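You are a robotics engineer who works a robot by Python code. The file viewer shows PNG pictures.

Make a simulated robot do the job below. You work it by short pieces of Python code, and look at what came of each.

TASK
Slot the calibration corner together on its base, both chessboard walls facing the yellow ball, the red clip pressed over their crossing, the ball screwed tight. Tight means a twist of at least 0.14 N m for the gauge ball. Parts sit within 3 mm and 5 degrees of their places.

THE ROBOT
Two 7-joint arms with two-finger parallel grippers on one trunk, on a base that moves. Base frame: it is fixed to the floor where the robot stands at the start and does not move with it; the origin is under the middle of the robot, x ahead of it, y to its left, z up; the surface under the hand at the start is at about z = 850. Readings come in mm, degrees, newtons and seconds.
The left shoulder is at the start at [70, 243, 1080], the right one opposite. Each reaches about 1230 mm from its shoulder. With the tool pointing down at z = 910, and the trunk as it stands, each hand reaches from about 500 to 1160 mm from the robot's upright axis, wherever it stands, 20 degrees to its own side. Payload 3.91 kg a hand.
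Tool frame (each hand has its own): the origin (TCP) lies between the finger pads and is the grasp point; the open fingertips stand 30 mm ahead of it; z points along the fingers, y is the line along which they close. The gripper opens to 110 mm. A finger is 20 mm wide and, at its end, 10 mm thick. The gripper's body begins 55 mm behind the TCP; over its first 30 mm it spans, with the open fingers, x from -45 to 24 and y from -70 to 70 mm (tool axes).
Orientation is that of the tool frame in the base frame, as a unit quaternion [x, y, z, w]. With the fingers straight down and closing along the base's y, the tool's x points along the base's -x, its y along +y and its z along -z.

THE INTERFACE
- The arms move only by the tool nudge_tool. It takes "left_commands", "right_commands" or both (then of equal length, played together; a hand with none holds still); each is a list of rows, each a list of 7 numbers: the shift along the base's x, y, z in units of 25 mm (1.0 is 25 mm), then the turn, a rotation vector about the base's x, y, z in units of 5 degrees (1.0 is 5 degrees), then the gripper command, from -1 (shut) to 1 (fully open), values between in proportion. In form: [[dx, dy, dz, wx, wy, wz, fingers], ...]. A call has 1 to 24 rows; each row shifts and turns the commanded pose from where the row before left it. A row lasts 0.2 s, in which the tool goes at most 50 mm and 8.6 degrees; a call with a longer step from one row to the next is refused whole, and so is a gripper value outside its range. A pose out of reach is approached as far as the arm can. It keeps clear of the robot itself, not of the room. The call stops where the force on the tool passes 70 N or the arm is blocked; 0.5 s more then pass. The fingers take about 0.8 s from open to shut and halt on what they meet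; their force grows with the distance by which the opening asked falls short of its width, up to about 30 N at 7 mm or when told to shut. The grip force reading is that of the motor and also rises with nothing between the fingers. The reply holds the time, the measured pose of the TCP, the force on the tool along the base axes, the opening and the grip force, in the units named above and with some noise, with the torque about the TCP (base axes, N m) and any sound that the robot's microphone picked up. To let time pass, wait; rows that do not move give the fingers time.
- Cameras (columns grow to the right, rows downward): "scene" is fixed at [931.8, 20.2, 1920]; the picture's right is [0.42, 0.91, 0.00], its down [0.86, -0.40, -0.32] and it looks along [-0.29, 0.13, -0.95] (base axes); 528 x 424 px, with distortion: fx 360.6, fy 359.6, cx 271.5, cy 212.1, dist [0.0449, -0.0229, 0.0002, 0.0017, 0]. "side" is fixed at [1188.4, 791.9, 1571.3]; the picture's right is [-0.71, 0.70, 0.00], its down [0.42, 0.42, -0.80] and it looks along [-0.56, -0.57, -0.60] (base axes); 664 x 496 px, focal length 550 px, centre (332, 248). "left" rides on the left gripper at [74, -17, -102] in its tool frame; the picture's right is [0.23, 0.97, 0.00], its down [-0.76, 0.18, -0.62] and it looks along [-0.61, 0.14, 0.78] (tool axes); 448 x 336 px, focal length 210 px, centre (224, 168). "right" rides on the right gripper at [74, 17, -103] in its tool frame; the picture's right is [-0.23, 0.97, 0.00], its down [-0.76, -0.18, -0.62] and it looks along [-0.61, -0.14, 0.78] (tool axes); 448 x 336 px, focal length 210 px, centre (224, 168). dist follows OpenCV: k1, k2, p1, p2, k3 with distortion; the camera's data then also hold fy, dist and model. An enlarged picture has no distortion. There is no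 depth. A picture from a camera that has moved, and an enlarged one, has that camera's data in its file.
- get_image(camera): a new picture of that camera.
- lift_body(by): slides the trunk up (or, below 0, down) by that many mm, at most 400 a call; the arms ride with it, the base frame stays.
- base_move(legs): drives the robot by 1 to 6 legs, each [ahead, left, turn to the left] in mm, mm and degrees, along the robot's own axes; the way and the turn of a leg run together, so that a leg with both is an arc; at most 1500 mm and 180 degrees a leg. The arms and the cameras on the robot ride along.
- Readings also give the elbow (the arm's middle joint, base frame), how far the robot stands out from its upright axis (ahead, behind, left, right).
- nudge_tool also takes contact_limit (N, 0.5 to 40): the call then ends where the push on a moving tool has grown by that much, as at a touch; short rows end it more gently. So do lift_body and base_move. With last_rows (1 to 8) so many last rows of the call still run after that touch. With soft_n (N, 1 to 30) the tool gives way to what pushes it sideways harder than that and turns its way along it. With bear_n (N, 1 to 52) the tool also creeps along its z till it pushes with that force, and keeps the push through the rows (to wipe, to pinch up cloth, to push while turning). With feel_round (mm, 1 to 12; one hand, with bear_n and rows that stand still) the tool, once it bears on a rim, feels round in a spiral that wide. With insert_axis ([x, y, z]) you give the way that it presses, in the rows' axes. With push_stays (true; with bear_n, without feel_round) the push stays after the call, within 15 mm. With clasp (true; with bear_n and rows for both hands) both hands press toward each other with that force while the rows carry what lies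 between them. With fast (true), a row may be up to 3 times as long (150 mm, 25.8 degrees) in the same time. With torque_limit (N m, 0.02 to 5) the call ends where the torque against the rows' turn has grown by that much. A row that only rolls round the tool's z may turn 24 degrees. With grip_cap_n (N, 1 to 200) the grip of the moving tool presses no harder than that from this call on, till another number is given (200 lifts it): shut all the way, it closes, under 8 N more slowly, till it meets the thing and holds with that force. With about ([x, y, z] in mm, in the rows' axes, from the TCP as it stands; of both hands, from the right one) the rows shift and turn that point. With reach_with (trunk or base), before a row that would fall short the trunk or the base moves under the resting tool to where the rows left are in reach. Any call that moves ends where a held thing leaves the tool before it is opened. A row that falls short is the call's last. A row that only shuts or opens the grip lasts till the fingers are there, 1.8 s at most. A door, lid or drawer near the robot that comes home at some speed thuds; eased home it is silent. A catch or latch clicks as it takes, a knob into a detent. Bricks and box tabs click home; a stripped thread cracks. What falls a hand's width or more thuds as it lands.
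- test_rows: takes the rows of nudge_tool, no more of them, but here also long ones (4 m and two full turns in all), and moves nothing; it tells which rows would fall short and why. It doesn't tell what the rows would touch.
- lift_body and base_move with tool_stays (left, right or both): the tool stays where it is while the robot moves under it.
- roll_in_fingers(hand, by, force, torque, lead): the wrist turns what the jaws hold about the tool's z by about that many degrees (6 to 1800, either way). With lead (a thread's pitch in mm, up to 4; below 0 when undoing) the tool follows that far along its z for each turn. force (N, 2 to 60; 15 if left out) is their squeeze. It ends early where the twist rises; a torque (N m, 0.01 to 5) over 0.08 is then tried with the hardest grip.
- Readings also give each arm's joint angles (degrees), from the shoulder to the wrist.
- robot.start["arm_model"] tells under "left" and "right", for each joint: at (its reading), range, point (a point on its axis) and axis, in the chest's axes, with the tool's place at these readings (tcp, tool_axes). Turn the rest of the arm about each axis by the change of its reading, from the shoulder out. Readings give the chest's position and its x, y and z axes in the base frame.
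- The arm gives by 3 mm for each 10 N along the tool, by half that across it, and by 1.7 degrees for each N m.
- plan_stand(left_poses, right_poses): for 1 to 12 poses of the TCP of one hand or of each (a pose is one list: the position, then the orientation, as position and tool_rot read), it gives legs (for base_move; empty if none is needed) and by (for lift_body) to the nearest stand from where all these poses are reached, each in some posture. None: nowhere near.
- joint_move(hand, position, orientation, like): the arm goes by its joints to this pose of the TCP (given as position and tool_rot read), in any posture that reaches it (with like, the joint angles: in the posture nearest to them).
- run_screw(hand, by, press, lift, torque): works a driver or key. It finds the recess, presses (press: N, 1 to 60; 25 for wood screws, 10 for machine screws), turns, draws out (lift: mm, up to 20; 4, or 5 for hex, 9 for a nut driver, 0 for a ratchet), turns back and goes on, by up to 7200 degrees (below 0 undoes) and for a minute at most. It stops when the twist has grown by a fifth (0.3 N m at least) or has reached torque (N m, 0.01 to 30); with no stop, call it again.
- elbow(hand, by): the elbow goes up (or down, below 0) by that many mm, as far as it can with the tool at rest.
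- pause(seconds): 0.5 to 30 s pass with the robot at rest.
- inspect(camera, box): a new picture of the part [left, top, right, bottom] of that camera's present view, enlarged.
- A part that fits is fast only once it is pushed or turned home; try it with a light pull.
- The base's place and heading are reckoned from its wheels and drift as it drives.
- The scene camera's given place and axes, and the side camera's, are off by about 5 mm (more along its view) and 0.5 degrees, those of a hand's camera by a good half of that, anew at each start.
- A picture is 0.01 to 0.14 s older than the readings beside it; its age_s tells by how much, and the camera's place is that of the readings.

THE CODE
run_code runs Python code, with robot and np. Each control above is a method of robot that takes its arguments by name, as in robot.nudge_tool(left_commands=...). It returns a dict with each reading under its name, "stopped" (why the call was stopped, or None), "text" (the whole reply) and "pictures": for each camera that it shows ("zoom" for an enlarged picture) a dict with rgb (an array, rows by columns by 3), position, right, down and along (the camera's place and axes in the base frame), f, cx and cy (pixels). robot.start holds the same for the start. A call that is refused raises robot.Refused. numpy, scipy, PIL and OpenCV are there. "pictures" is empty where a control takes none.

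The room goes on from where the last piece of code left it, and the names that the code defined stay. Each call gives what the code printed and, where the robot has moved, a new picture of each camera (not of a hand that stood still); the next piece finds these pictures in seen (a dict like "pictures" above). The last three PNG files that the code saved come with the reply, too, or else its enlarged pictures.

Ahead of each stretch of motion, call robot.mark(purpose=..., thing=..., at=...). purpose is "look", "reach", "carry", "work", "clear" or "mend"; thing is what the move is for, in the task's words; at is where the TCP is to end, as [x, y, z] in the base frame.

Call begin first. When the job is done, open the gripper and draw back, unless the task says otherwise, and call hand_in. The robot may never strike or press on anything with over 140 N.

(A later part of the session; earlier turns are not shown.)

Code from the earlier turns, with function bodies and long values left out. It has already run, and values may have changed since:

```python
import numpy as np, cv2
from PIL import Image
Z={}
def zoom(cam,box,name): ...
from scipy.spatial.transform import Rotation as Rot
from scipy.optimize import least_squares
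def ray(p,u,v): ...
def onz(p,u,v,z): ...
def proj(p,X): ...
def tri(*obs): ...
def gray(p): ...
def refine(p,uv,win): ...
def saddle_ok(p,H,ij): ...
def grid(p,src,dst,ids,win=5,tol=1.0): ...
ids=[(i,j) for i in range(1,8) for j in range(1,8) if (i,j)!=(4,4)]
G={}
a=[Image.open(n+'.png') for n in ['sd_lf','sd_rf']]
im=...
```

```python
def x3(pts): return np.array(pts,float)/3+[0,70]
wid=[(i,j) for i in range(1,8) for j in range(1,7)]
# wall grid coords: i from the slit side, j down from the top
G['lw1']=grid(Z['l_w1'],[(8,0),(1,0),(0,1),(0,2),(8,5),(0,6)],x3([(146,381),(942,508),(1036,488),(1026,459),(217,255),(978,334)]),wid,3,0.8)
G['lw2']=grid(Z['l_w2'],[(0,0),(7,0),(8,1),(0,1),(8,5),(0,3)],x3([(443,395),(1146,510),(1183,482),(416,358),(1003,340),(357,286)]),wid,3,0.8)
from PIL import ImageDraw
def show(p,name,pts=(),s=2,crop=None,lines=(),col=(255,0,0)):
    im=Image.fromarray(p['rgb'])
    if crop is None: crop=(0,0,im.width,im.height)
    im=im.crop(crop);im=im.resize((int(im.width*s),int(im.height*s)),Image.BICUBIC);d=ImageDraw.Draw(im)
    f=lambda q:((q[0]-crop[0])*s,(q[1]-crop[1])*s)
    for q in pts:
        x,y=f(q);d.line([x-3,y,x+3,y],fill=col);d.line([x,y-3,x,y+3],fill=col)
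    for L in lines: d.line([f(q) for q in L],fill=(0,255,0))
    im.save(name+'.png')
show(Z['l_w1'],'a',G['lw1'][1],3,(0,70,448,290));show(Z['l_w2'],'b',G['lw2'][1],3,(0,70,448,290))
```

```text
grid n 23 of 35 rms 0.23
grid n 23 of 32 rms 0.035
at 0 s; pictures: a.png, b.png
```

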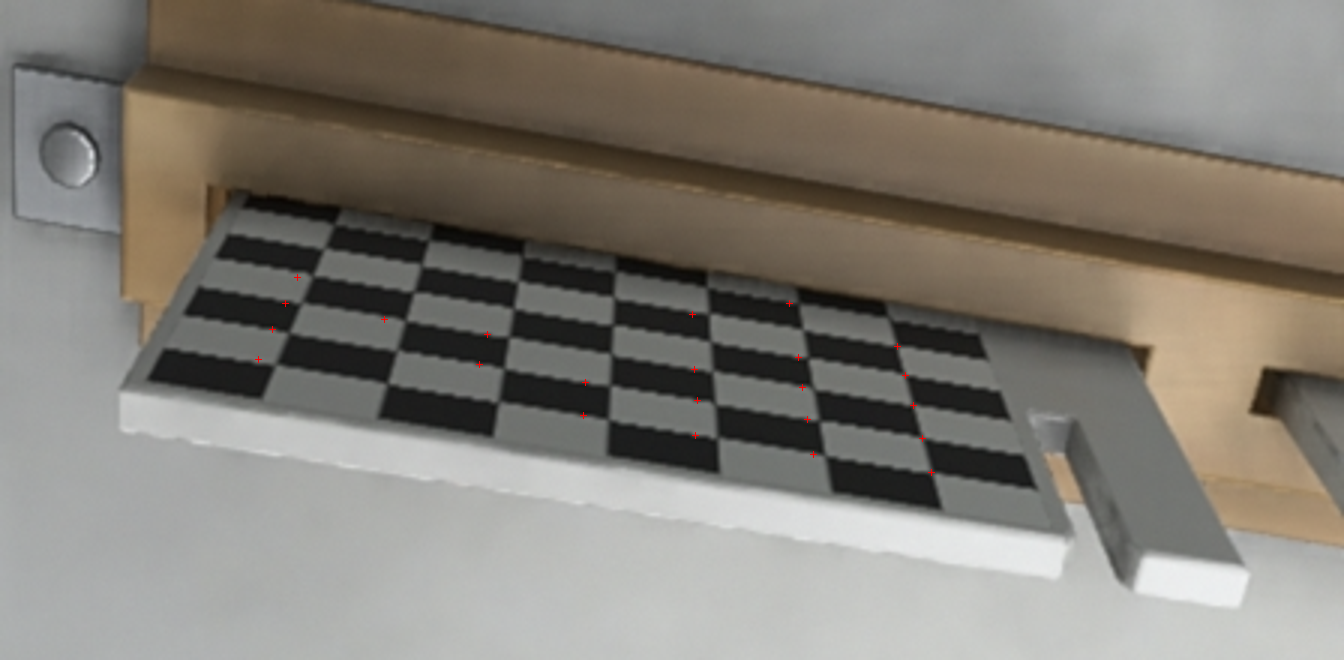

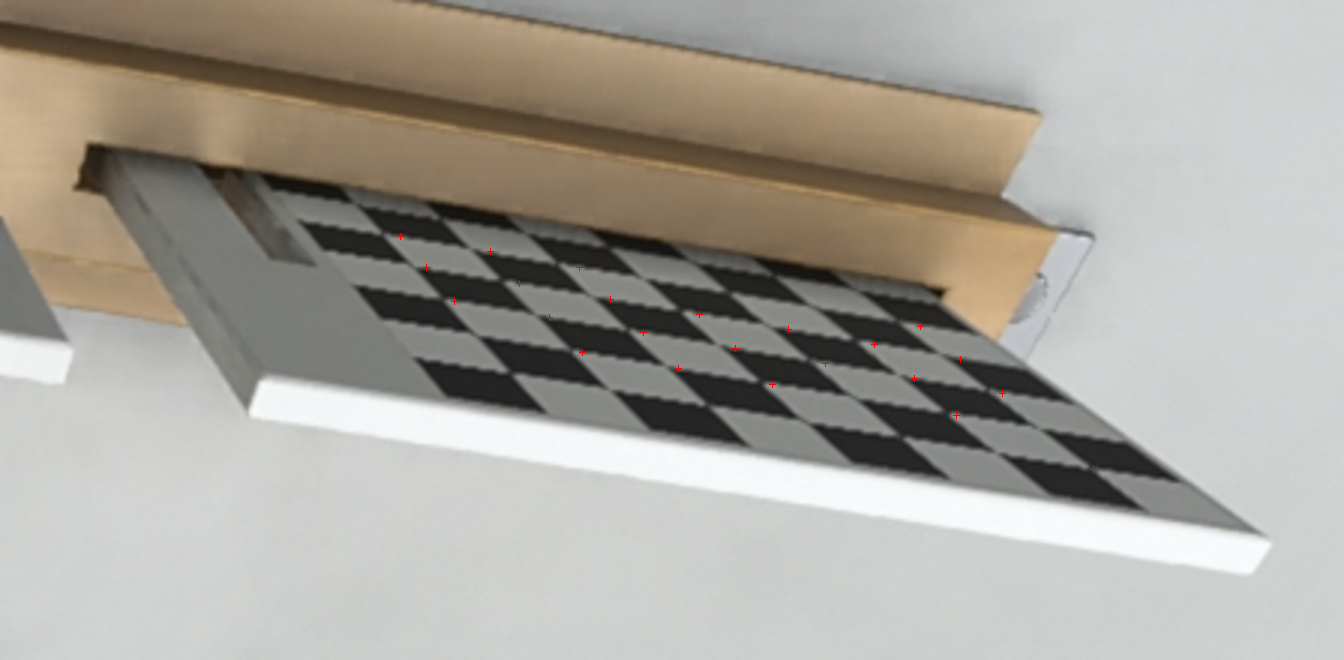

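```python
from scipy.ndimage import map_coordinates
from scipy.optimize import minimize
def Hfit(p,src,dst,box,mask=None):
    H=cv2.findHomography(np.array(src,np.float64),np.array(dst,np.float64))[0]
    c=np.array([[box[0],box[1]],[box[2],box[1]],[box[2],box[3]],[box[0],box[3]]],np.float64)
    q0=cv2.perspectiveTransform(c[None],H)[0]
    a,b=np.meshgrid(np.arange(box[0],box[2],0.1)+0.05,np.arange(box[1],box[3],0.1)+0.05)
    P=np.stack([a.ravel(),b.ravel()],1)
    if mask is not None: P=P[mask(P)]
    T=np.sin(np.pi*P[:,0])*np.sin(np.pi*P[:,1]);T-=T.mean();T/=np.linalg.norm(T)
    for sg in(2,0.8):
        g=cv2.GaussianBlur(gray(p),(0,0),sg)
        def f(q):
            Hh=cv2.getPerspectiveTransform(c.astype(np.float32),q.reshape(4,2).astype(np.float32))
            uv=cv2.perspectiveTransform(P[None],Hh)[0]-0.5
            v=map_coordinates(g,[uv[:,1],uv[:,0]],order=1,mode='nearest');v=v-v.mean()
            return -abs(v@T)/np.linalg.norm(v)
        r=minimize(f,q0.ravel(),method='Powell',options=dict(xtol=1e-2,ftol=1e-6));q0=r.x.reshape(4,2)
    print('ncc',round(-r.fun,3))
    return c,q0
c,q=Hfit(Z['l_w1'],[(7,1),(1,1),(1,5),(7,5)],x3([(277,365),(932,473),(899,346),(325,250)]),(0,0,8,6))
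G['lw1']=grid(Z['l_w1'],c,q,[(i,j) for i in range(1,8) for j in range(1,6)],3,0.8)
c,q=Hfit(Z['l_w2'],[(0,0),(7,0),(8,1),(0,1),(8,5),(0,3),(0,5)],x3([(443,395),(1146,510),(1183,482),(416,358),(1003,340),(357,286),(302,222)]),(0,0,8,6))
G['lw2']=grid(Z['l_w2'],c,q,[(i,j) for i in range(1,8) for j in range(1,6)],3,0.8)
show(Z['l_w1'],'a',G['lw1'][1],3,(0,70,448,290));show(Z['l_w2'],'b',G['lw2'][1],3,(0,70,448,290))
```

```text
ncc 0.888
grid n 35 of 35 rms 0.155
ncc 0.905
grid n 22 of 35 rms 0.308
at 0 s; pictures: a.png, b.png
```

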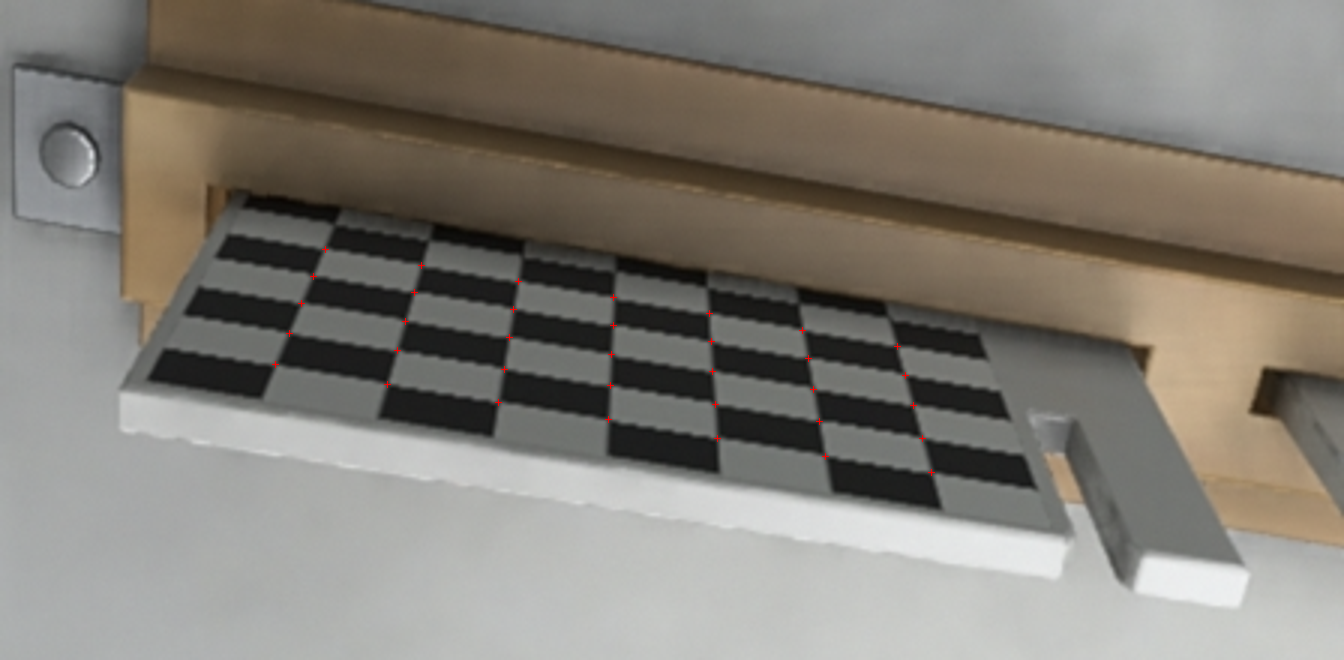

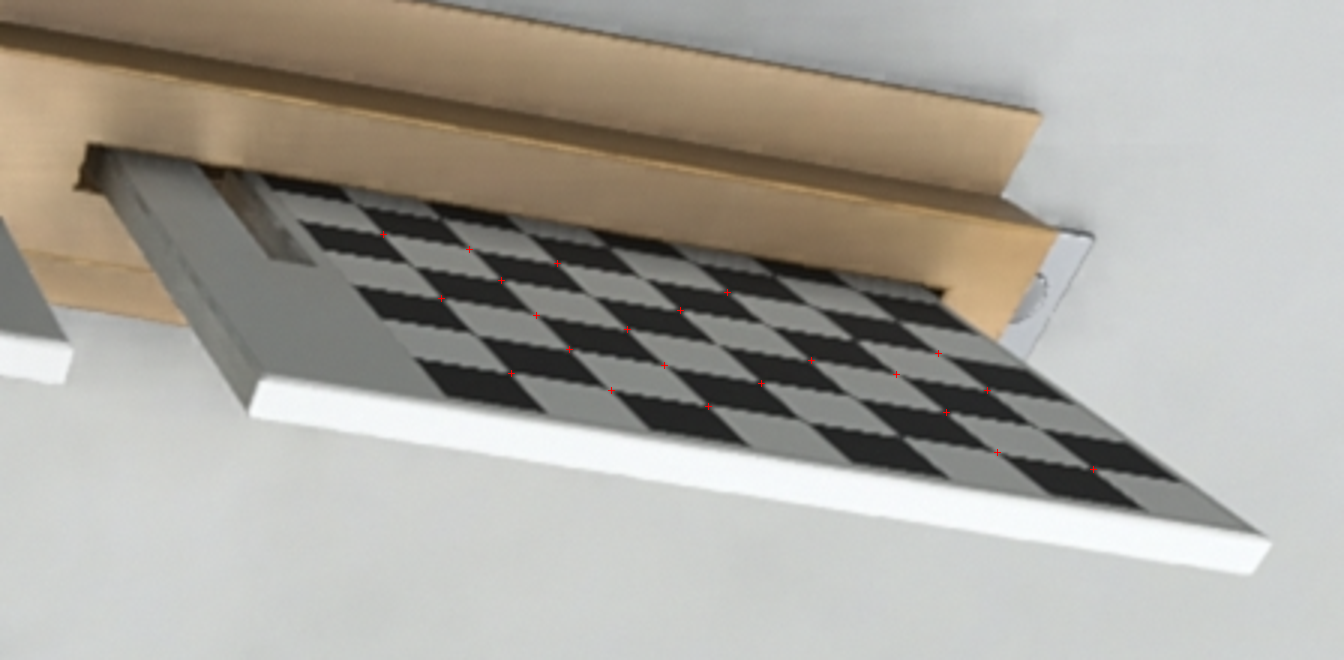

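```python
def Hpts(c,q,I):
    H=cv2.getPerspectiveTransform(c.astype(np.float32),q.astype(np.float32));I=np.array(I,float)
    return I,cv2.perspectiveTransform(I[None],H)[0],H
I9=[(i,j) for i in(1,4,7) for j in(1,3,5)]
G['lw2']=Hpts(c,q,I9)
G['lw1']=(np.array(I9,float),cv2.perspectiveTransform(np.array([I9],float),G['lw1'][2])[0],G['lw1'][2])
def corr(p,e):
    R=np.stack([p['right'],p['down'],p['along']],1)
    U,_,Vt=np.linalg.svd(R);R=U@Vt
    R2=R@Rot.from_rotvec(np.radians(e[3:6])).as_matrix()
    q=dict(p);q['position']=p['position']+R@e[:3];q['right'],q['down'],q['along']=R2.T
    return q
def Rz(a): return Rot.from_euler('z',a,degrees=True).as_matrix()
PAR={};PRI={}
def par(n,v,s=None):
    PAR[n]=np.array(v,float).copy()
    if s is not None: PRI[n]=(np.array(v,float).copy(),np.array(s,float))
for n in('scene','side'): par(n,np.zeros(6),[5,5,8,.5,.5,.5])
for n in('left','right'): par(n,np.zeros(6),[2.5,2.5,4,.3,.3,.3])
par('base',[921,-28,877,139]);par('s',[15.],[0.3]);par('sv',[15.],[3])
par('w1',[652,473,978,4,0,0],[99,99,99,20,2,.5]);par('w2',[646,554,978,4,0,0],[99,99,99,20,2,.5])
par('wd',[-27.5,122.5,2.,6.],[3,3,3,1])
def Pbase(P,xyz,k='base'):
    b=P[k];return np.atleast_2d(xyz)@Rz(b[3]).T+b[:3]
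def Rwall(P,k):
    w=P[k];R=Rz(w[3])@Rot.from_euler('yx',w[4:6],degrees=True).as_matrix()
    sg=-1 if k=='w1' else 1
    return R@np.array([[0,-1,0],[sg,0,0],[0,0,1]],float)   # columns: u, n, up
def Pwall(P,k,xyz): return np.atleast_2d(xyz)@Rwall(P,k).T+P[k][:3]
OBS=[]
def addgrid(cam,p,g,sig,k='base'):
    I,uv=g[0],g[1]
    OBS.append((cam,p,lambda P,I=I,k=k:Pbase(P,np.c_[I*P['s'][0],np.zeros(len(I))],k),uv,sig,k))
def addwgrid(cam,p,g,k,sig):
    I,uv=g[0],g[1]
    OBS.append((cam,p,lambda P,I=I,k=k:Pwall(P,k,np.c_[I[:,0]*P['s'][0],np.zeros(len(I)),-I[:,1]*P['sv'][0]]),uv,sig,k))
def addwc(cam,p,k,lst,sig):
    # (end 0 slit/1 far, face 0 chess/1 back,u,v)
    L=np.array(lst,float)
    OBS.append((cam,p,lambda P,L=L,k=k:Pwall(P,k,np.c_[P['wd'][L[:,0].astype(int)],-L[:,1]*P['wd'][3],np.full(len(L),P['wd'][2])]),L[:,2:],sig,k+'c'))
def addtool(cam,p,pos,quat,lst,sig):
    L=np.array(lst,float);X=Rot.from_quat(quat).apply(L[:,:3])+pos
    OBS.append((cam,p,lambda P,X=X:X,L[:,3:],sig,'tool'))
addgrid('side',Z['sd_base2'],G['sd'],1.0);addgrid('scene',Z['sc_base2'],G['sc'],1.0)
addgrid('right',Z['r_base2'],G['r'],1.0);addgrid('left',Z['l_base'],G['l'],0.8)
addwgrid('left',Z['l_w1'],G['lw1'],'w1',0.7);addwgrid('left',Z['l_w2'],G['lw2'],'w2',0.7)
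addwc('left',Z['l_w1'],'w1',[(1,0,*x3((120,389))),(1,1,*x3((120,430))),(0,0,*x3((1249,570))),(0,1,*x3((1240,608)))],1.)
addwc('left',Z['l_w2'],'w2',[(0,0,*x3((261,376))),(0,1,*x3((249,416))),(1,0,*x3((1273,540))),(1,1,*x3((1251,577)))],1.)
addwc('side',Z['sd_mid'],'w1',[(0,0,321,196),(0,1,297,218)],2.5)
addwc('side',Z['sd_mid'],'w2',[(0,0,489,289),(0,1,468,312)],2.5)
addwc('side',Z['sd_w1'],'w1',[(1,0,181,58),(1,1,174,66)],1.5)
addwc('side',Z['sd_w2'],'w2',[(1,0,505,210),(1,1,498,217)],1.5)
addwc('scene',Z['sc_w'],'w1',[(1,0,99,267),(1,1,103,274),(0,0,279,175),(0,1,283,181)],1.5)
addwc('scene',Z['sc_w'],'w2',[(0,0,310,158),(0,1,314,165),(1,0,483,68),(1,1,487,74)],1.5)
S=robot.start
addtool('side',Z['sd_lf'],S['left_position'],S['left_tool_rot'],[(-10,-55,30,124,292),(10,-55,30,167,266),(-10,65,30,461,457),(10,65,30,506,429),(-10,55,30,436,446)],4)
addtool('side',Z['sd_rf'],S['right_position'],S['right_tool_rot'],[(-10,-55,30,851-664,305),(10,-55,30,920-664,283),(-10,65,30,1055-664,452),(10,65,30,1124-664,429)],4)
addtool('scene',Z['sc_lf'],S['left_position'],S['left_tool_rot'],[(10,-65,30,171,278),(-10,-65,30,208,331),(-10,-55,30,238,319)],4)
def BA(verbose=True):
    names=list(PAR);sz=[len(PAR[n]) for n in names];ix=np.cumsum([0]+sz)
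    def un(x): return {n:x[ix[i]:ix[i+1]] for i,n in enumerate(names)}
    def res(x):
        P=un(x);r=[((P[n]-m)/s) for n,(m,s) in PRI.items()]
        for cam,p,f,uv,sig,t in OBS:
            q=corr(p,P[cam])
            if p.get('jit') in P: q=corr(q,P[p['jit']])
            r.append(((proj(q,f(P))-uv)/sig).ravel())
        return np.concatenate(r)
    r=least_squares(res,np.concatenate([PAR[n] for n in names]),loss='soft_l1',f_scale=2)
    P=un(r.x);sd=un(np.sqrt(np.diag(np.linalg.pinv(r.jac.T@r.jac))))
    for n in names:
        PAR[n]=P[n].copy()
        if verbose and not n.startswith('j'): print(n,P[n],'+-',sd[n])
    if verbose:
        out=[]
        for cam,p,f,uv,sig,t in OBS:
            q=corr(p,P[cam])
            if p.get('jit') in P: q=corr(q,P[p['jit']])
            out.append('%s/%s %.2f'%(cam,t,np.sqrt(((proj(q,f(P))-uv)**2).mean())))
        print(', '.join(out))
BA()
```

```text
scene [-3.65  0.58  1.21 -0.45 -0.03 -0.05] +- [3.12 3.28 2.05 0.19 0.2  0.1 ]
side [ 2.79 -0.84  5.85 -0.13  0.03 -0.2 ] +- [2.05 1.34 1.85 0.09 0.12 0.07]
left [-3.58 -2.33  0.02  0.24  0.13  0.12] +- [0.75 1.55 0.78 0.22 0.08 0.14]
right [ 0.47  0.31  1.59 -0.07  0.19 -0.21] +- [1.85 1.49 1.53 0.23 0.23 0.18]
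base [921.33 -33.35 868.1  139.12] +- [0.65 1.47 1.34 0.11]
s [14.96] +- [0.04]
sv [14.95] +- [0.14]
w1 [651.81 470.81 970.94   3.92   0.32  -0.06] +- [0.89 0.7  1.14 0.16 0.29 0.17]
w2 [646.41 550.17 971.15   3.9    0.24   0.03] +- [0.97 0.79 1.21 0.16 0.29 0.19]
wd [-26.68 122.13   3.36   5.45] +- [0.23 0.36 0.48 0.2 ]
side/base 0.12, scene/base 0.07, right/base 0.06, left/base 0.07, left/w1 0.06, left/w2 0.08, left/w1c 0.41, left/w2c 0.35, side/w1c 0.94, side/w2c 0.25, side/w1c 1.05, side/w2c 0.86, scene/w1c 0.96, scene/w2c 0.42, side/tool 1.93, side/tool 2.24, scene/tool 3.07
at 0 s; pictures: none, as the robot has not moved
```

```python
C=lambda p,cam:corr(p,PAR[cam])
zoom('side',[140,192,182,228],'sd_ball2')
zoom('side',[188,222,224,250],'sd_clip2')
zoom('scene',[183,256,213,280],'sc_clip2')
def tob(X,k='base'): return (np.atleast_2d(X)-PAR[k][:3])@Rz(PAR[k][3])
sb,db=C(Z['sc_base2'],'scene'),C(Z['sd_base2'],'side');rb=C(Z['r_base2'],'right')
X,e=tri((sb,477/2,367/2),(db,705/2,350/2),(rb,442/2,114/2));print('stud top',X,e,tob(X))
X,e=tri((sb,480/2,368/2),(db,714/2,401/2),(rb,427/2,113/2));print('collar top',X,e,tob(X))
for nm,o in dict(l1=[(303,576),(293,304),(122,331)],l2=[(531,645),(184,607),(321,466)],l3=[(522,680),(120,610),(297,500)],l4=[(290,608),(232,307),(95,369)],
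   a1=[(695,493),(515,742),(563,335)],a2=[(724,501),(497,790),(589,353)],a3=[(695,609),(285,798),(497,465)],a4=[(663,600),(301,752),(472,447)],
   b1=[(767,246),(1037,720),(829,19)],b2=[(797,254),(1025,767),(855,42)],b3=[(767,355),(812,775),(737,181)],b4=[(737,346),(825,730),(712,158)]).items():
    X,e=tri(*[(p,q[0]/2,q[1]/2) for p,q in zip((sb,db,rb),o)]);print(nm,tob(X),e)
X,e=tri((C(Z['sc_ball'],'scene'),114,306.5),(C(Z['sd_ball'],'side'),181.5,144));print('ball',X,e)
```

```text
sd_ball2 {'position': array([1188.4,  791.9, 1571.3]), 'right': array([-0.71,  0.7 ,  0.  ]), 'down': array([ 0.42,  0.42, -0.8 ]), 'along': array([-0.56, -0.57, -0.6 ]), 'f': 7576.2, 'cx': 2688.0, 'cy': 771.6, 'age_s': 0.045, 'rgb': (496, 664, 3)}
sd_clip2 {'position': array([1188.4,  791.9, 1571.3]), 'right': array([-0.71,  0.7 ,  0.  ]), 'down': array([ 0.42,  0.42, -0.8 ]), 'along': array([-0.56, -0.57, -0.6 ]), 'f': 8798.2, 'cx': 2348.0, 'cy': 440.0, 'age_s': 0.045, 'rgb': (496, 664, 3)}
sc_clip2 {'position': array([ 931.8,   20.2, 1920. ]), 'right': array([0.42, 0.91, 0.  ]), 'down': array([ 0.86, -0.4 , -0.32]), 'along': array([-0.29,  0.13, -0.95]), 'f': 5647.4, 'cx': 1412.6, 'cy': -663.3, 'age_s': 0.034, 'rgb': (425, 528, 3)}
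stud top [836.69 -39.53 880.08] [0.3, 0.2, 0.2] [[59.95 60.07 11.98]]
collar top [836.92 -39.25 871.82] [0.2, 0.2, 0.2] [[59.95 59.71  3.73]]
l1 [[-2.54 88.53 -0.14]] [0.2, 0.1, 0.3]
l2 [[-2.49 26.37 -0.31]] [0.2, 0.3, 0.2]
l3 [[-11.02  26.05  -0.18]] [0.1, 0.1, 0.0]
l4 [[-11.24  89.09  -0.62]] [0.1, 0.2, 0.3]
a1 [[45.47 -2.91 -0.48]] [0.5, 0.3, 0.4]
a2 [[ 45.44 -11.24  -0.64]] [0.4, 0.6, 0.2]
a3 [[ 18.21 -11.56  -0.47]] [0.3, 0.3, 0.1]
a4 [[18.17 -2.93 -0.5 ]] [0.4, 0.4, 0.0]
b1 [[111.32  -3.22   0.01]] [0.3, 0.2, 0.2]
b2 [[111.38 -11.63  -0.22]] [0.3, 0.3, 0.2]
b3 [[ 84.23 -11.43  -0.33]] [0.2, 0.1, 0.3]
b4 [[84.36 -3.02 -0.35]] [0.2, 0.2, 0.2]
ball [ 716.92 -241.79  893.58] [0.1, 0.1]
at 0 s; pictures: sd_ball2.png, sd_clip2.png, sc_clip2.png
```

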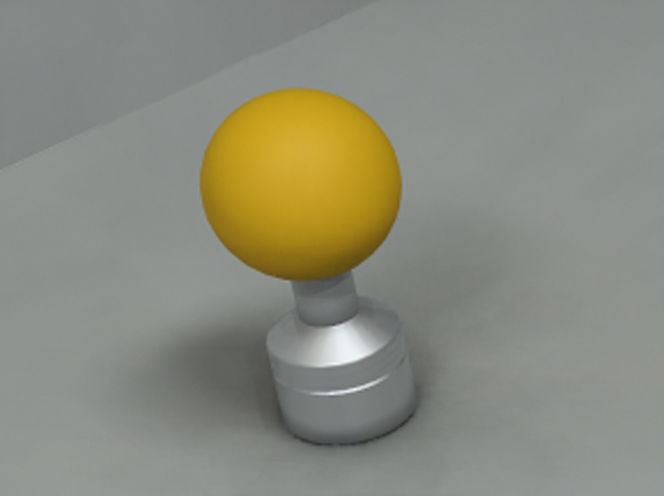

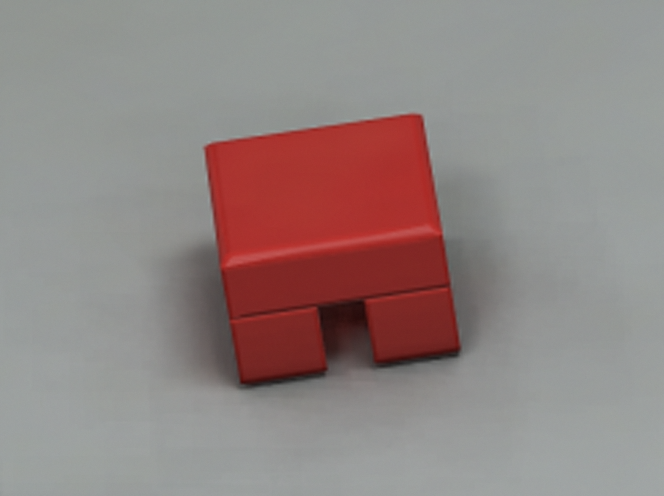

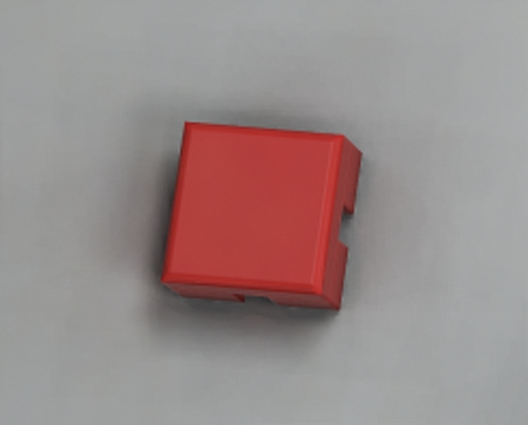

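```python
sc,sd=C(Z['sc_clip2'],'scene'),C(Z['sd_clip2'],'side')
cl=[tri((sc,*a),(sd,*b)) for a,b in [((186,121),(423,113)),((344,135),(443,236)),((322,293),(222,268)),((161,282),(204,146))]]
for x in cl:print(x)
CL=np.array([x[0] for x in cl]);print('clip top',CL.mean(0),[ (round(np.linalg.norm(CL[i]-CL[i-1]),1),round(np.degrees(np.arctan2(*(CL[i]-CL[i-1])[1::-1])),1)) for i in range(4)])
print('bottom',tri((sc,339,310),(sd,240,386)),tri((sc,363,154),(sd,461,353)))
print('groove',tri((sc,354,209),(sd,374,365)),tri((sc,348,248),(sd,327,373)))
def onplane(p,u,v,P0,n):
    o,d=ray(p,u,v);return o+d*((P0-o)@n)/(d@n)
n=np.cross(CL[2]-CL[1],[0,0,1]);n/=np.linalg.norm(n)
print('groove top',onplane(sd,318,307,CL[1],n),onplane(sd,365,299,CL[1],n))
sd=C(Z['sd_ball2'],'side');B=np.array([716.92,-241.79,893.58])
D=(B-sd['position'])@sd['along'];print('ball dia',192*D/sd['f'],'foot',138*D/sd['f'],'neck',62*D/sd['f'])
t=np.linspace(0,2*np.pi,60)
def circ(c,r): return np.c_[c[0]+r*np.cos(t),c[1]+r*np.sin(t),np.full(60,c[2])]
show(sd,'a',[],1.5,lines=[proj(sd,circ([B[0],B[1],z],10)) for z in(850,860,865)])
# wall details
R1=Rwall(PAR,'w1');R2=Rwall(PAR,'w2')
def inw(p,u,v,k,off):
    R=Rwall(PAR,k);X=onplane(p,u,v,PAR[k][:3]+R[:,1]*off,R[:,1]);return (X-PAR[k][:3])@R
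sd=C(Z['sd_mid'],'side')
for q in[(107,413),(154,443),(148,153),(194,181),(139,131),(207,169),(296,219)]:print('w1',inw(sd,*q,'w1',-5.6))
sd=C(Z['sd_w2'],'side')
for q in[(176,131),(192,139),(163,30),(499,217),(440,372),(133,185)]:print('w2',inw(sd,*q,'w2',-5.6))
print('rack',tri((C(Z['sc_w'],'scene'),67,351),(C(Z['sd_w1'],'side'),112,244)),tri((C(Z['sc_w'],'scene'),72,376),(C(Z['sd_w1'],'side'),91,297)))
```

```text
(array([ 664.65, -113.7 ,  870.09]), [0.1, 0.1])
(array([679.3 , -87.88, 869.55]), [0.1, 0.1])
(array([ 705.18, -102.27,  869.8 ]), [0.2, 0.2])
(array([ 690.73, -128.61,  869.76]), [0.1, 0.1])
clip top [ 684.97 -108.11  869.8 ] [(np.float64(30.0), np.float64(150.2)), (np.float64(29.7), np.float64(60.4)), (np.float64(29.6), np.float64(-29.1)), (np.float64(30.0), np.float64(-118.8))]
bottom (array([ 705.21, -102.83,  849.61]), [0.2, 0.2]) (array([679.4 , -87.87, 849.76]), [0.1, 0.1])
groove (array([689.13, -93.43, 850.07]), [0.7, 0.7]) (array([694.99, -97.03, 849.61]), [0.2, 0.2])
groove top [695.12 -96.68 860.98] [689.56 -93.58 861.11]
ball dia 31.774584324063696 foot 22.837982482920783 neck 10.260542854645568
w1 [ -2.93  -5.6  -52.49]
w1 [-10.92  -5.6  -52.88]
w1 [-3.08 -5.6   0.01]
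w1 [-10.58  -5.6   -0.35]
w1 [-1.22 -5.6   3.03]
w1 [-12.22  -5.6    3.08]
w1 [-26.38  -5.6    3.11]
w2 [-10.88  -5.6  -50.49]
w2 [ -3.02  -5.6  -49.62]
w2 [-26.06  -5.6    2.95]
w2 [122.41  -5.6    3.97]
w2 [123.    -5.6  -97.81]
w2 [-25.39  -5.6  -99.48]
rack (array([679.81, 332.66, 872.53]), [0.3, 0.3]) (array([693.51, 333.6 , 850.92]), [0.2, 0.2])
at 0 s; pictures: a.png
```

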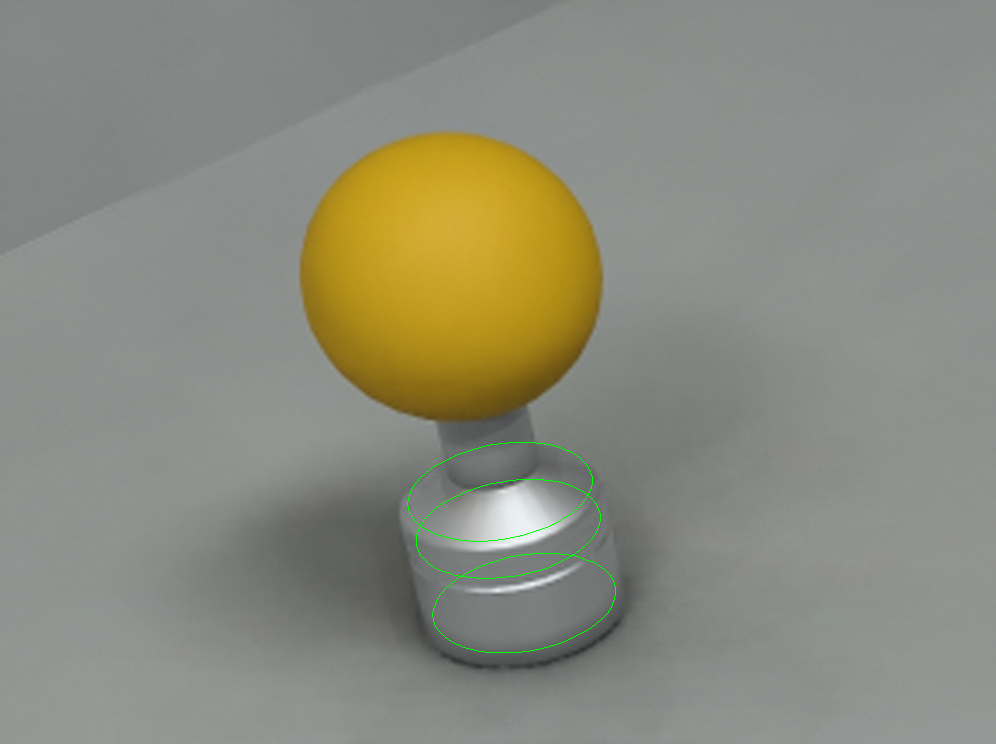

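```python
Q0=Rot.from_quat([0,1,0,0])
def Ry(yaw): return Rot.from_euler('z',yaw,degrees=True)*Q0
ST=dict(robot.start);GR={'left':110.,'right':110.}
def pose(h): return np.array(ST[h+'_position'],float),Rot.from_quat(ST[h+'_tool_rot'])
def tilt(h):
    R=pose(h)[1];v=(R*Q0.inv()).as_euler('xyz',degrees=True);return v
def rep(r,hs=('left','right')):
    global ST
    ST.update({k:v for k,v in r.items() if k!='pictures'})
    print('t',r['time'],'stopped:',r['stopped'])
    for h in hs:
        print(h,np.array(ST[h+'_position']),'rpy',tilt(h),'F',ST[h+'_force'],'T',ST[h+'_torque'],'w',ST[h+'_grip_width'],'gf',ST[h+'_finger_force'],'elbow',ST[h+'_elbow'],'q',ST[h+'_joint angles'])
    ex=[l for l in r['text'].split('\n') if not l.startswith(('left_','right_','time','trunk t','robot x','stands out','chest'))]
    if ex: print(ex)
    return r
def path(P,rad=30):
    P=[np.array(x,float) for x in P];out=[P[0]]
    for i in range(1,len(P)-1):
        a,b,c=P[i-1:i+2];ri=rad[i-1] if hasattr(rad,'__len__') else rad
        r1=min(ri,np.linalg.norm(a-b)*.5);r2=min(ri,np.linalg.norm(c-b)*.5)
        A=b+(a-b)/np.linalg.norm(a-b)*r1;Cc=b+(c-b)/np.linalg.norm(c-b)*r2
        for t in np.linspace(0,1,15): out.append((1-t)**2*A+2*t*(1-t)*b+t*t*Cc)
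    out.append(P[-1]);out=np.array(out)
    s=np.r_[0,np.cumsum(np.linalg.norm(np.diff(out,axis=0),axis=1))]+np.arange(len(out))*1e-9
    return out,s
def ease(n,k=0.25):
    t=(np.arange(n)+.5)/n;v=np.minimum(1,np.minimum(t,1-t)/k);v=np.sin(v*np.pi/2);return np.r_[0,np.cumsum(v)/v.sum()]
def rows(h,wps,R=None,n=10,w=None,rad=30,rwin=(0,1),wwin=(0,1),start=None):
    p0,R0=start or pose(h)
    pts,s=path([p0]+list(wps),rad);e=ease(n)
    X=np.stack([np.interp(e*s[-1],s,pts[:,i]) for i in range(3)],1)
    rv=np.zeros(3) if R is None else np.degrees((R*R0.inv()).as_rotvec())
    er=np.clip((e-rwin[0])/(rwin[1]-rwin[0]),0,1);ew=np.clip((e-wwin[0])/(wwin[1]-wwin[0]),0,1)
    W=GR[h]+((GR[h] if w is None else w)-GR[h])*ew
    out=np.c_[np.diff(X,axis=0)/25,np.diff(er)[:,None]*rv/5,W[1:]/55-1]
    assert np.linalg.norm(out[:,:3],axis=1).max()<=2 and np.linalg.norm(out[:,3:6],axis=1).max()<=1.72,(np.linalg.norm(out[:,:3],axis=1).max(),np.linalg.norm(out[:,3:6],axis=1).max())
    return out.tolist()
def nudge(left=None,right=None,**kw):
    a={}
    if left is not None:a['left_commands']=left;GR['left']=(left[-1][6]+1)*55
    if right is not None:a['right_commands']=right;GR['right']=(right[-1][6]+1)*55
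    return rep(robot.nudge_tool(**a,**kw),[h for h,x in(('left',left),('right',right)) if x is not None])
g1=Pwall(PAR,'w1',[52,-2.8,3.3-5])[0];y1=PAR['w1'][3]-90
clipc=CL.mean(0);clipyaw=-29.3
print(g1,y1)
L=rows('left',[g1+[0,0,60]],Ry(y1),14,w=40)
Rr=rows('right',[[clipc[0],clipc[1],980]],Ry(clipyaw),14,w=56)
print(robot.test_rows(left_commands=L,right_commands=Rr)['text'])
f1=Pbase(PAR,[-7,52,104])[0];print(f1)
L2=L+[[0,0,-2.4,0,0,0,0],[0,0,2.4,0,0,0,0],list((f1-g1)/25)+[0,0,-45/5,0]]
print(robot.test_rows(left_commands=L2)['text'])
```

```text
[658.16 419.12 969.27] -86.0757823200083
every row is in reach
[892.59 -77.25 972.1 ]
every row is in reach
at 0 s; pictures: scene, side
```

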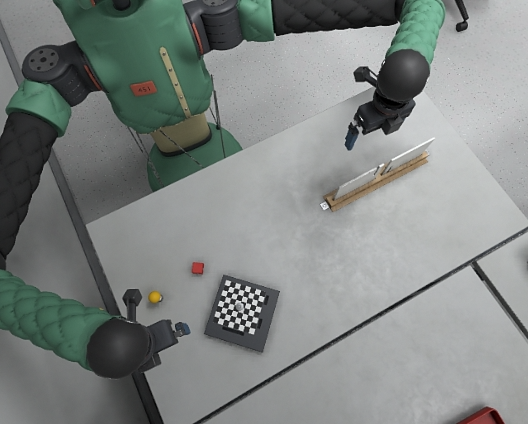

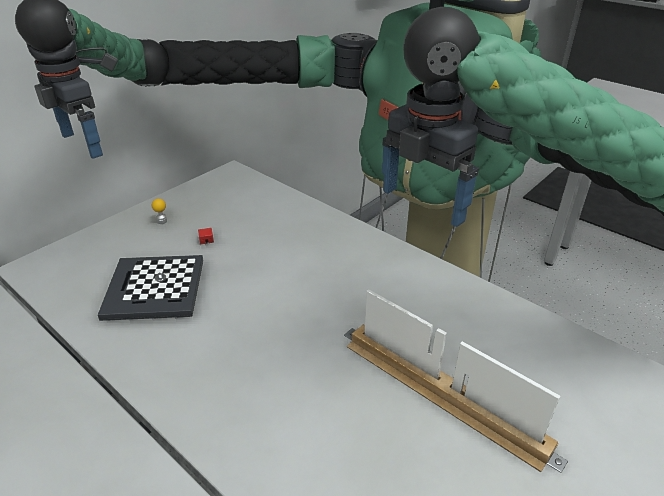

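```python
robot.mark(purpose='reach',thing='first chessboard wall (slit on top); right hand to wait over the red clip',at=g1.tolist())
r=nudge(L,Rr)
print(r['robot x, y, heading'],r['chest position'],r['pictures'].keys())
```

```text
t 4.2 stopped: None
left [ 656.4  420.8 1029.9] rpy [ -0.41  -0.23 -86.03] F [-0.3, 0.3, -0.5] T [-0.02, 0.0, 0.0] w 39.9 gf 0.0 elbow [281.1, 741.5, 1109.8] q [96.3, 70.6, -80.5, 115.1, 98.6, -102.9, -40.3]
right [ 685.1 -112.3  980.5] rpy [  0.19   0.17 -29.07] F [0.1, -0.2, 0.1] T [-0.01, -0.01, -0.01] w 56.1 gf 0.1 elbow [492.8, -578.9, 1132.0] q [96.5, 42.1, -86.7, 114.6, -82.8, 94.5, -78.0]
["left joints allow a turn about the tool's z of: [130.0, -210.0]", "right joints allow a turn about the tool's z of: [250.0, -90.0]"]
[0.8, -3.3, -0.0] [9.6, 2.0, 1078.5] dict_keys([])
at 4 s; pictures: scene, right, left, side
```

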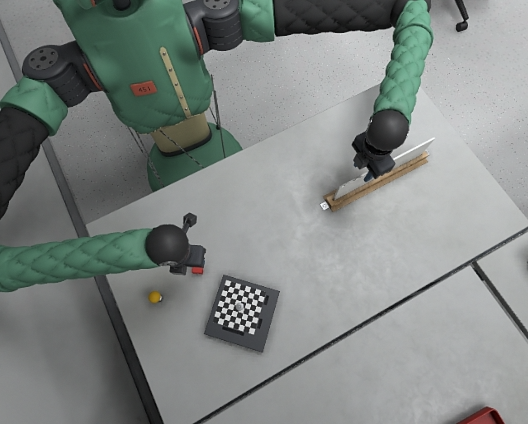

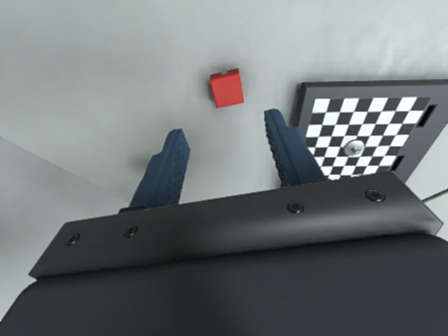

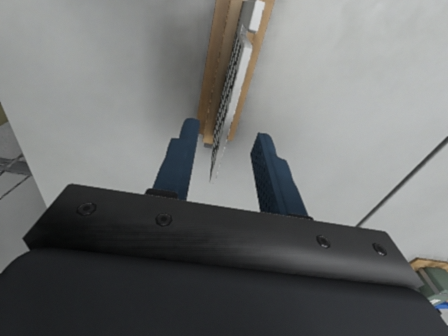

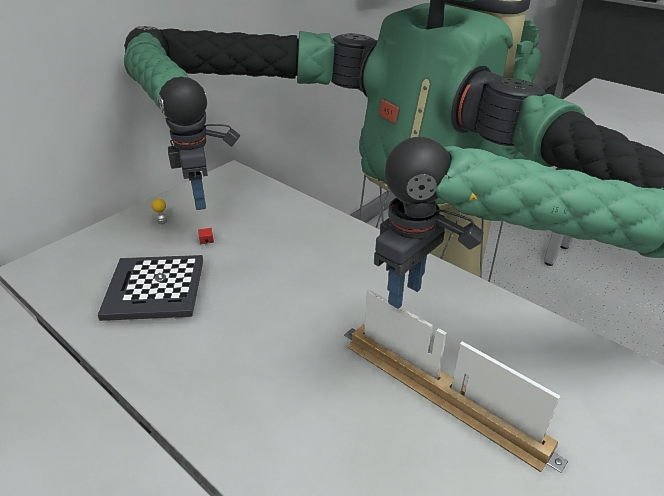

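```python
def zoom(cam,box,name,save=True):
    r=robot.inspect(camera=cam,box=box);p=r['pictures']['zoom'];Z[name]=p
    p['st']={k:v for k,v in r.items() if k not in('pictures','text')}
    if save: Image.fromarray(p['rgb']).save(name+'.png')
    return p
def camtool(p,h):
    P,R=pose(h);return R.inv().apply(p['position']-P),R.inv().apply(p['along'])
r=robot.get_image(camera='left');print(r['text']);print(r.keys())
p=zoom('left',[150,0,310,190],'l1',False);show(p,'a',s=3)
print(camtool(p,'left'),p['st'])
p=zoom('right',[295,75,448,185],'r1',False);show(p,'b',s=2)
print(camtool(p,'right'))
p=zoom('right',[190,55,270,115],'r1c',False);show(p,'c',s=2)
```

```text
taken
dict_keys(['stopped', 'text', 'taken', 'pictures'])
(array([  72.28,  -15.44, -102.88]), array([-0.61,  0.14,  0.78])) {'stopped': None, '1.77 times; it has an f, cx and cy of its own': ''}
(array([  74.68,   17.24, -103.92]), array([-0.61, -0.14,  0.78]))
at 4 s; pictures: a.png, b.png, c.png
```

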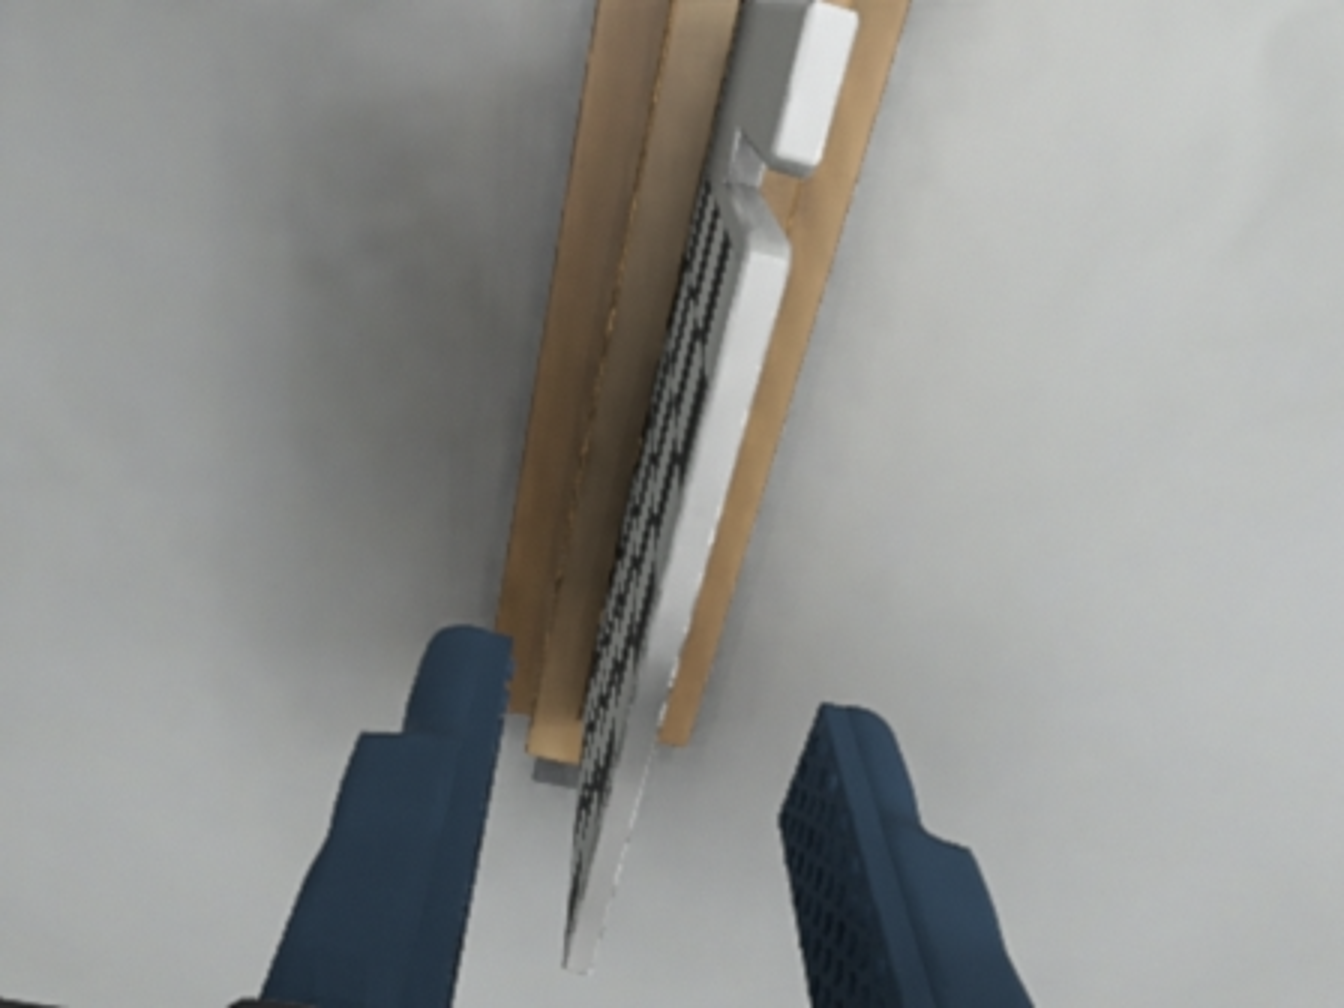

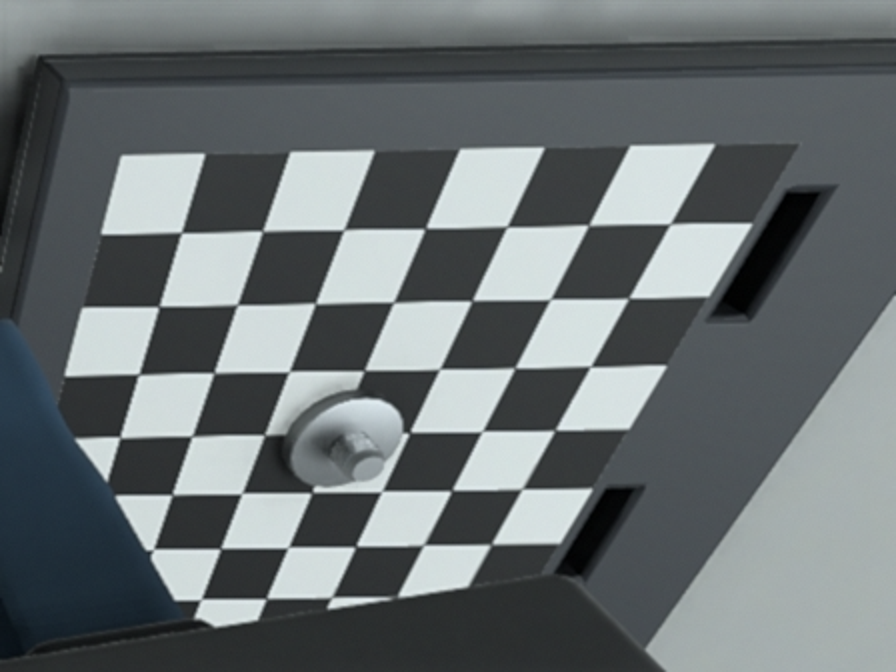

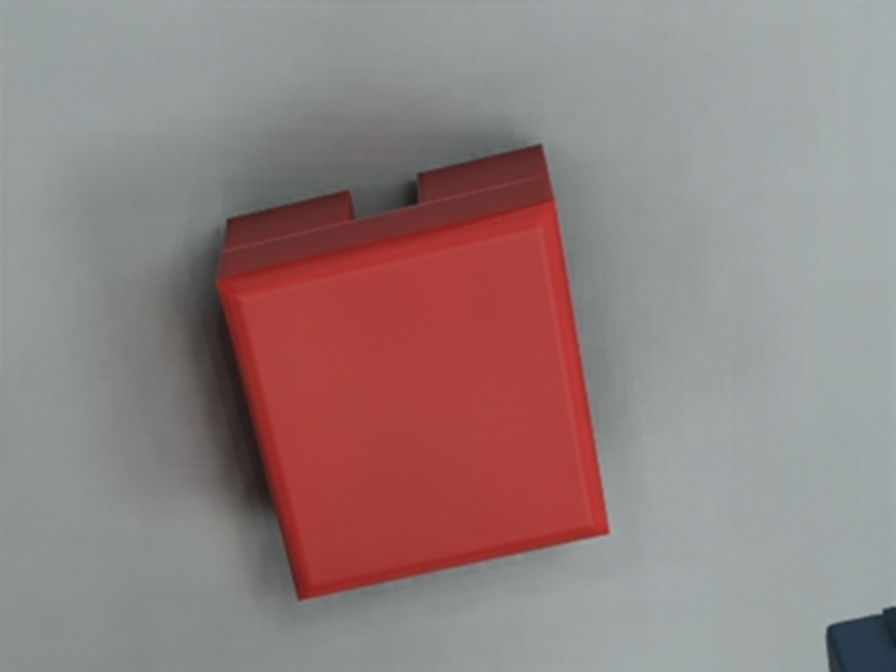

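```python
def Rc(p):
    U,_,Vt=np.linalg.svd(np.stack([p['right'],p['down'],p['along']],1));return Rot.from_matrix(U@Vt)
CT={}
for h in('left','right'):
    p=robot.start['pictures'][h];R=Rot.from_quat(robot.start[h+'_tool_rot'])
    CT[h]=(R.inv().apply(p['position']-np.array(robot.start[h+'_position'])),R.inv()*Rc(p));print(h,CT[h][0])
def toolfrom(p,h):
    R=Rc(p)*CT[h][1].inv();return p['position']-R.apply(CT[h][0]),R
for h in('left','right'):
    for i in range(4):
        p=robot.get_image(camera=h)['pictures'][h];P,R=toolfrom(p,h);print(h,P,(R*Q0.inv()).as_euler('xyz',degrees=True))
for n,h in(('l1','left'),('r1','right')):
    P,R=toolfrom(Z[n],h);print(n,P,(R*Q0.inv()).as_euler('xyz',degrees=True))
G['r1']=grid(Z['r1'],[(8,8),(8,0),(3,0),(3,6)],np.array([(120,155),(799,144),(592,488),(173,495)])/2,ids,6)
q=C(Z['r1'],'right');print((proj(q,Pbase(PAR,np.c_[G['r1'][0]*PAR['s'][0],np.zeros(len(G['r1'][0]))]))-G['r1'][1]).mean(0))
q=C(Z['l1'],'left');w=PAR['wd']
X=Pwall(PAR,'w1',[[w[0],0,w[2]],[w[1],0,w[2]],[w[1],-w[3],w[2]],[w[0],-w[3],w[2]],[w[0],0,w[2]]])
P,R=toolfrom(Z['l1'],'left')
fl=[proj(q,R.apply([[10,s*20,-20],[10,s*20,30],[-10,s*20,30],[-10,s*20,-20]])+P) for s in(-1,1)]
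show(q,'a',s=3,lines=[proj(q,X)]+fl)
```

```text
left [  73.    -14.7  -102.15]
right [  73.69   13.89 -103.78]
left [ 655.99  420.21 1030.56] [ -0.3   -0.15 -85.96]
left [ 655.99  420.21 1030.56] [ -0.3   -0.15 -85.96]
left [ 655.99  420.21 1030.56] [ -0.3   -0.15 -85.96]
left [ 655.99  420.21 1030.56] [ -0.3   -0.15 -85.96]
right [ 686.2  -108.98  980.89] [  0.28  -0.03 -29.13]
right [ 686.2  -108.98  980.89] [  0.28  -0.03 -29.13]
right [ 686.2  -108.98  980.89] [  0.28  -0.03 -29.13]
right [ 686.2  -108.98  980.89] [  0.28  -0.03 -29.13]
l1 [ 655.99  420.21 1030.56] [ -0.3   -0.15 -85.96]
r1 [ 686.2  -108.98  980.89] [  0.28  -0.03 -29.13]
grid n 36 of 37 rms 0.051
[-5.49  1.  ]
at 4 s; pictures: a.png
```

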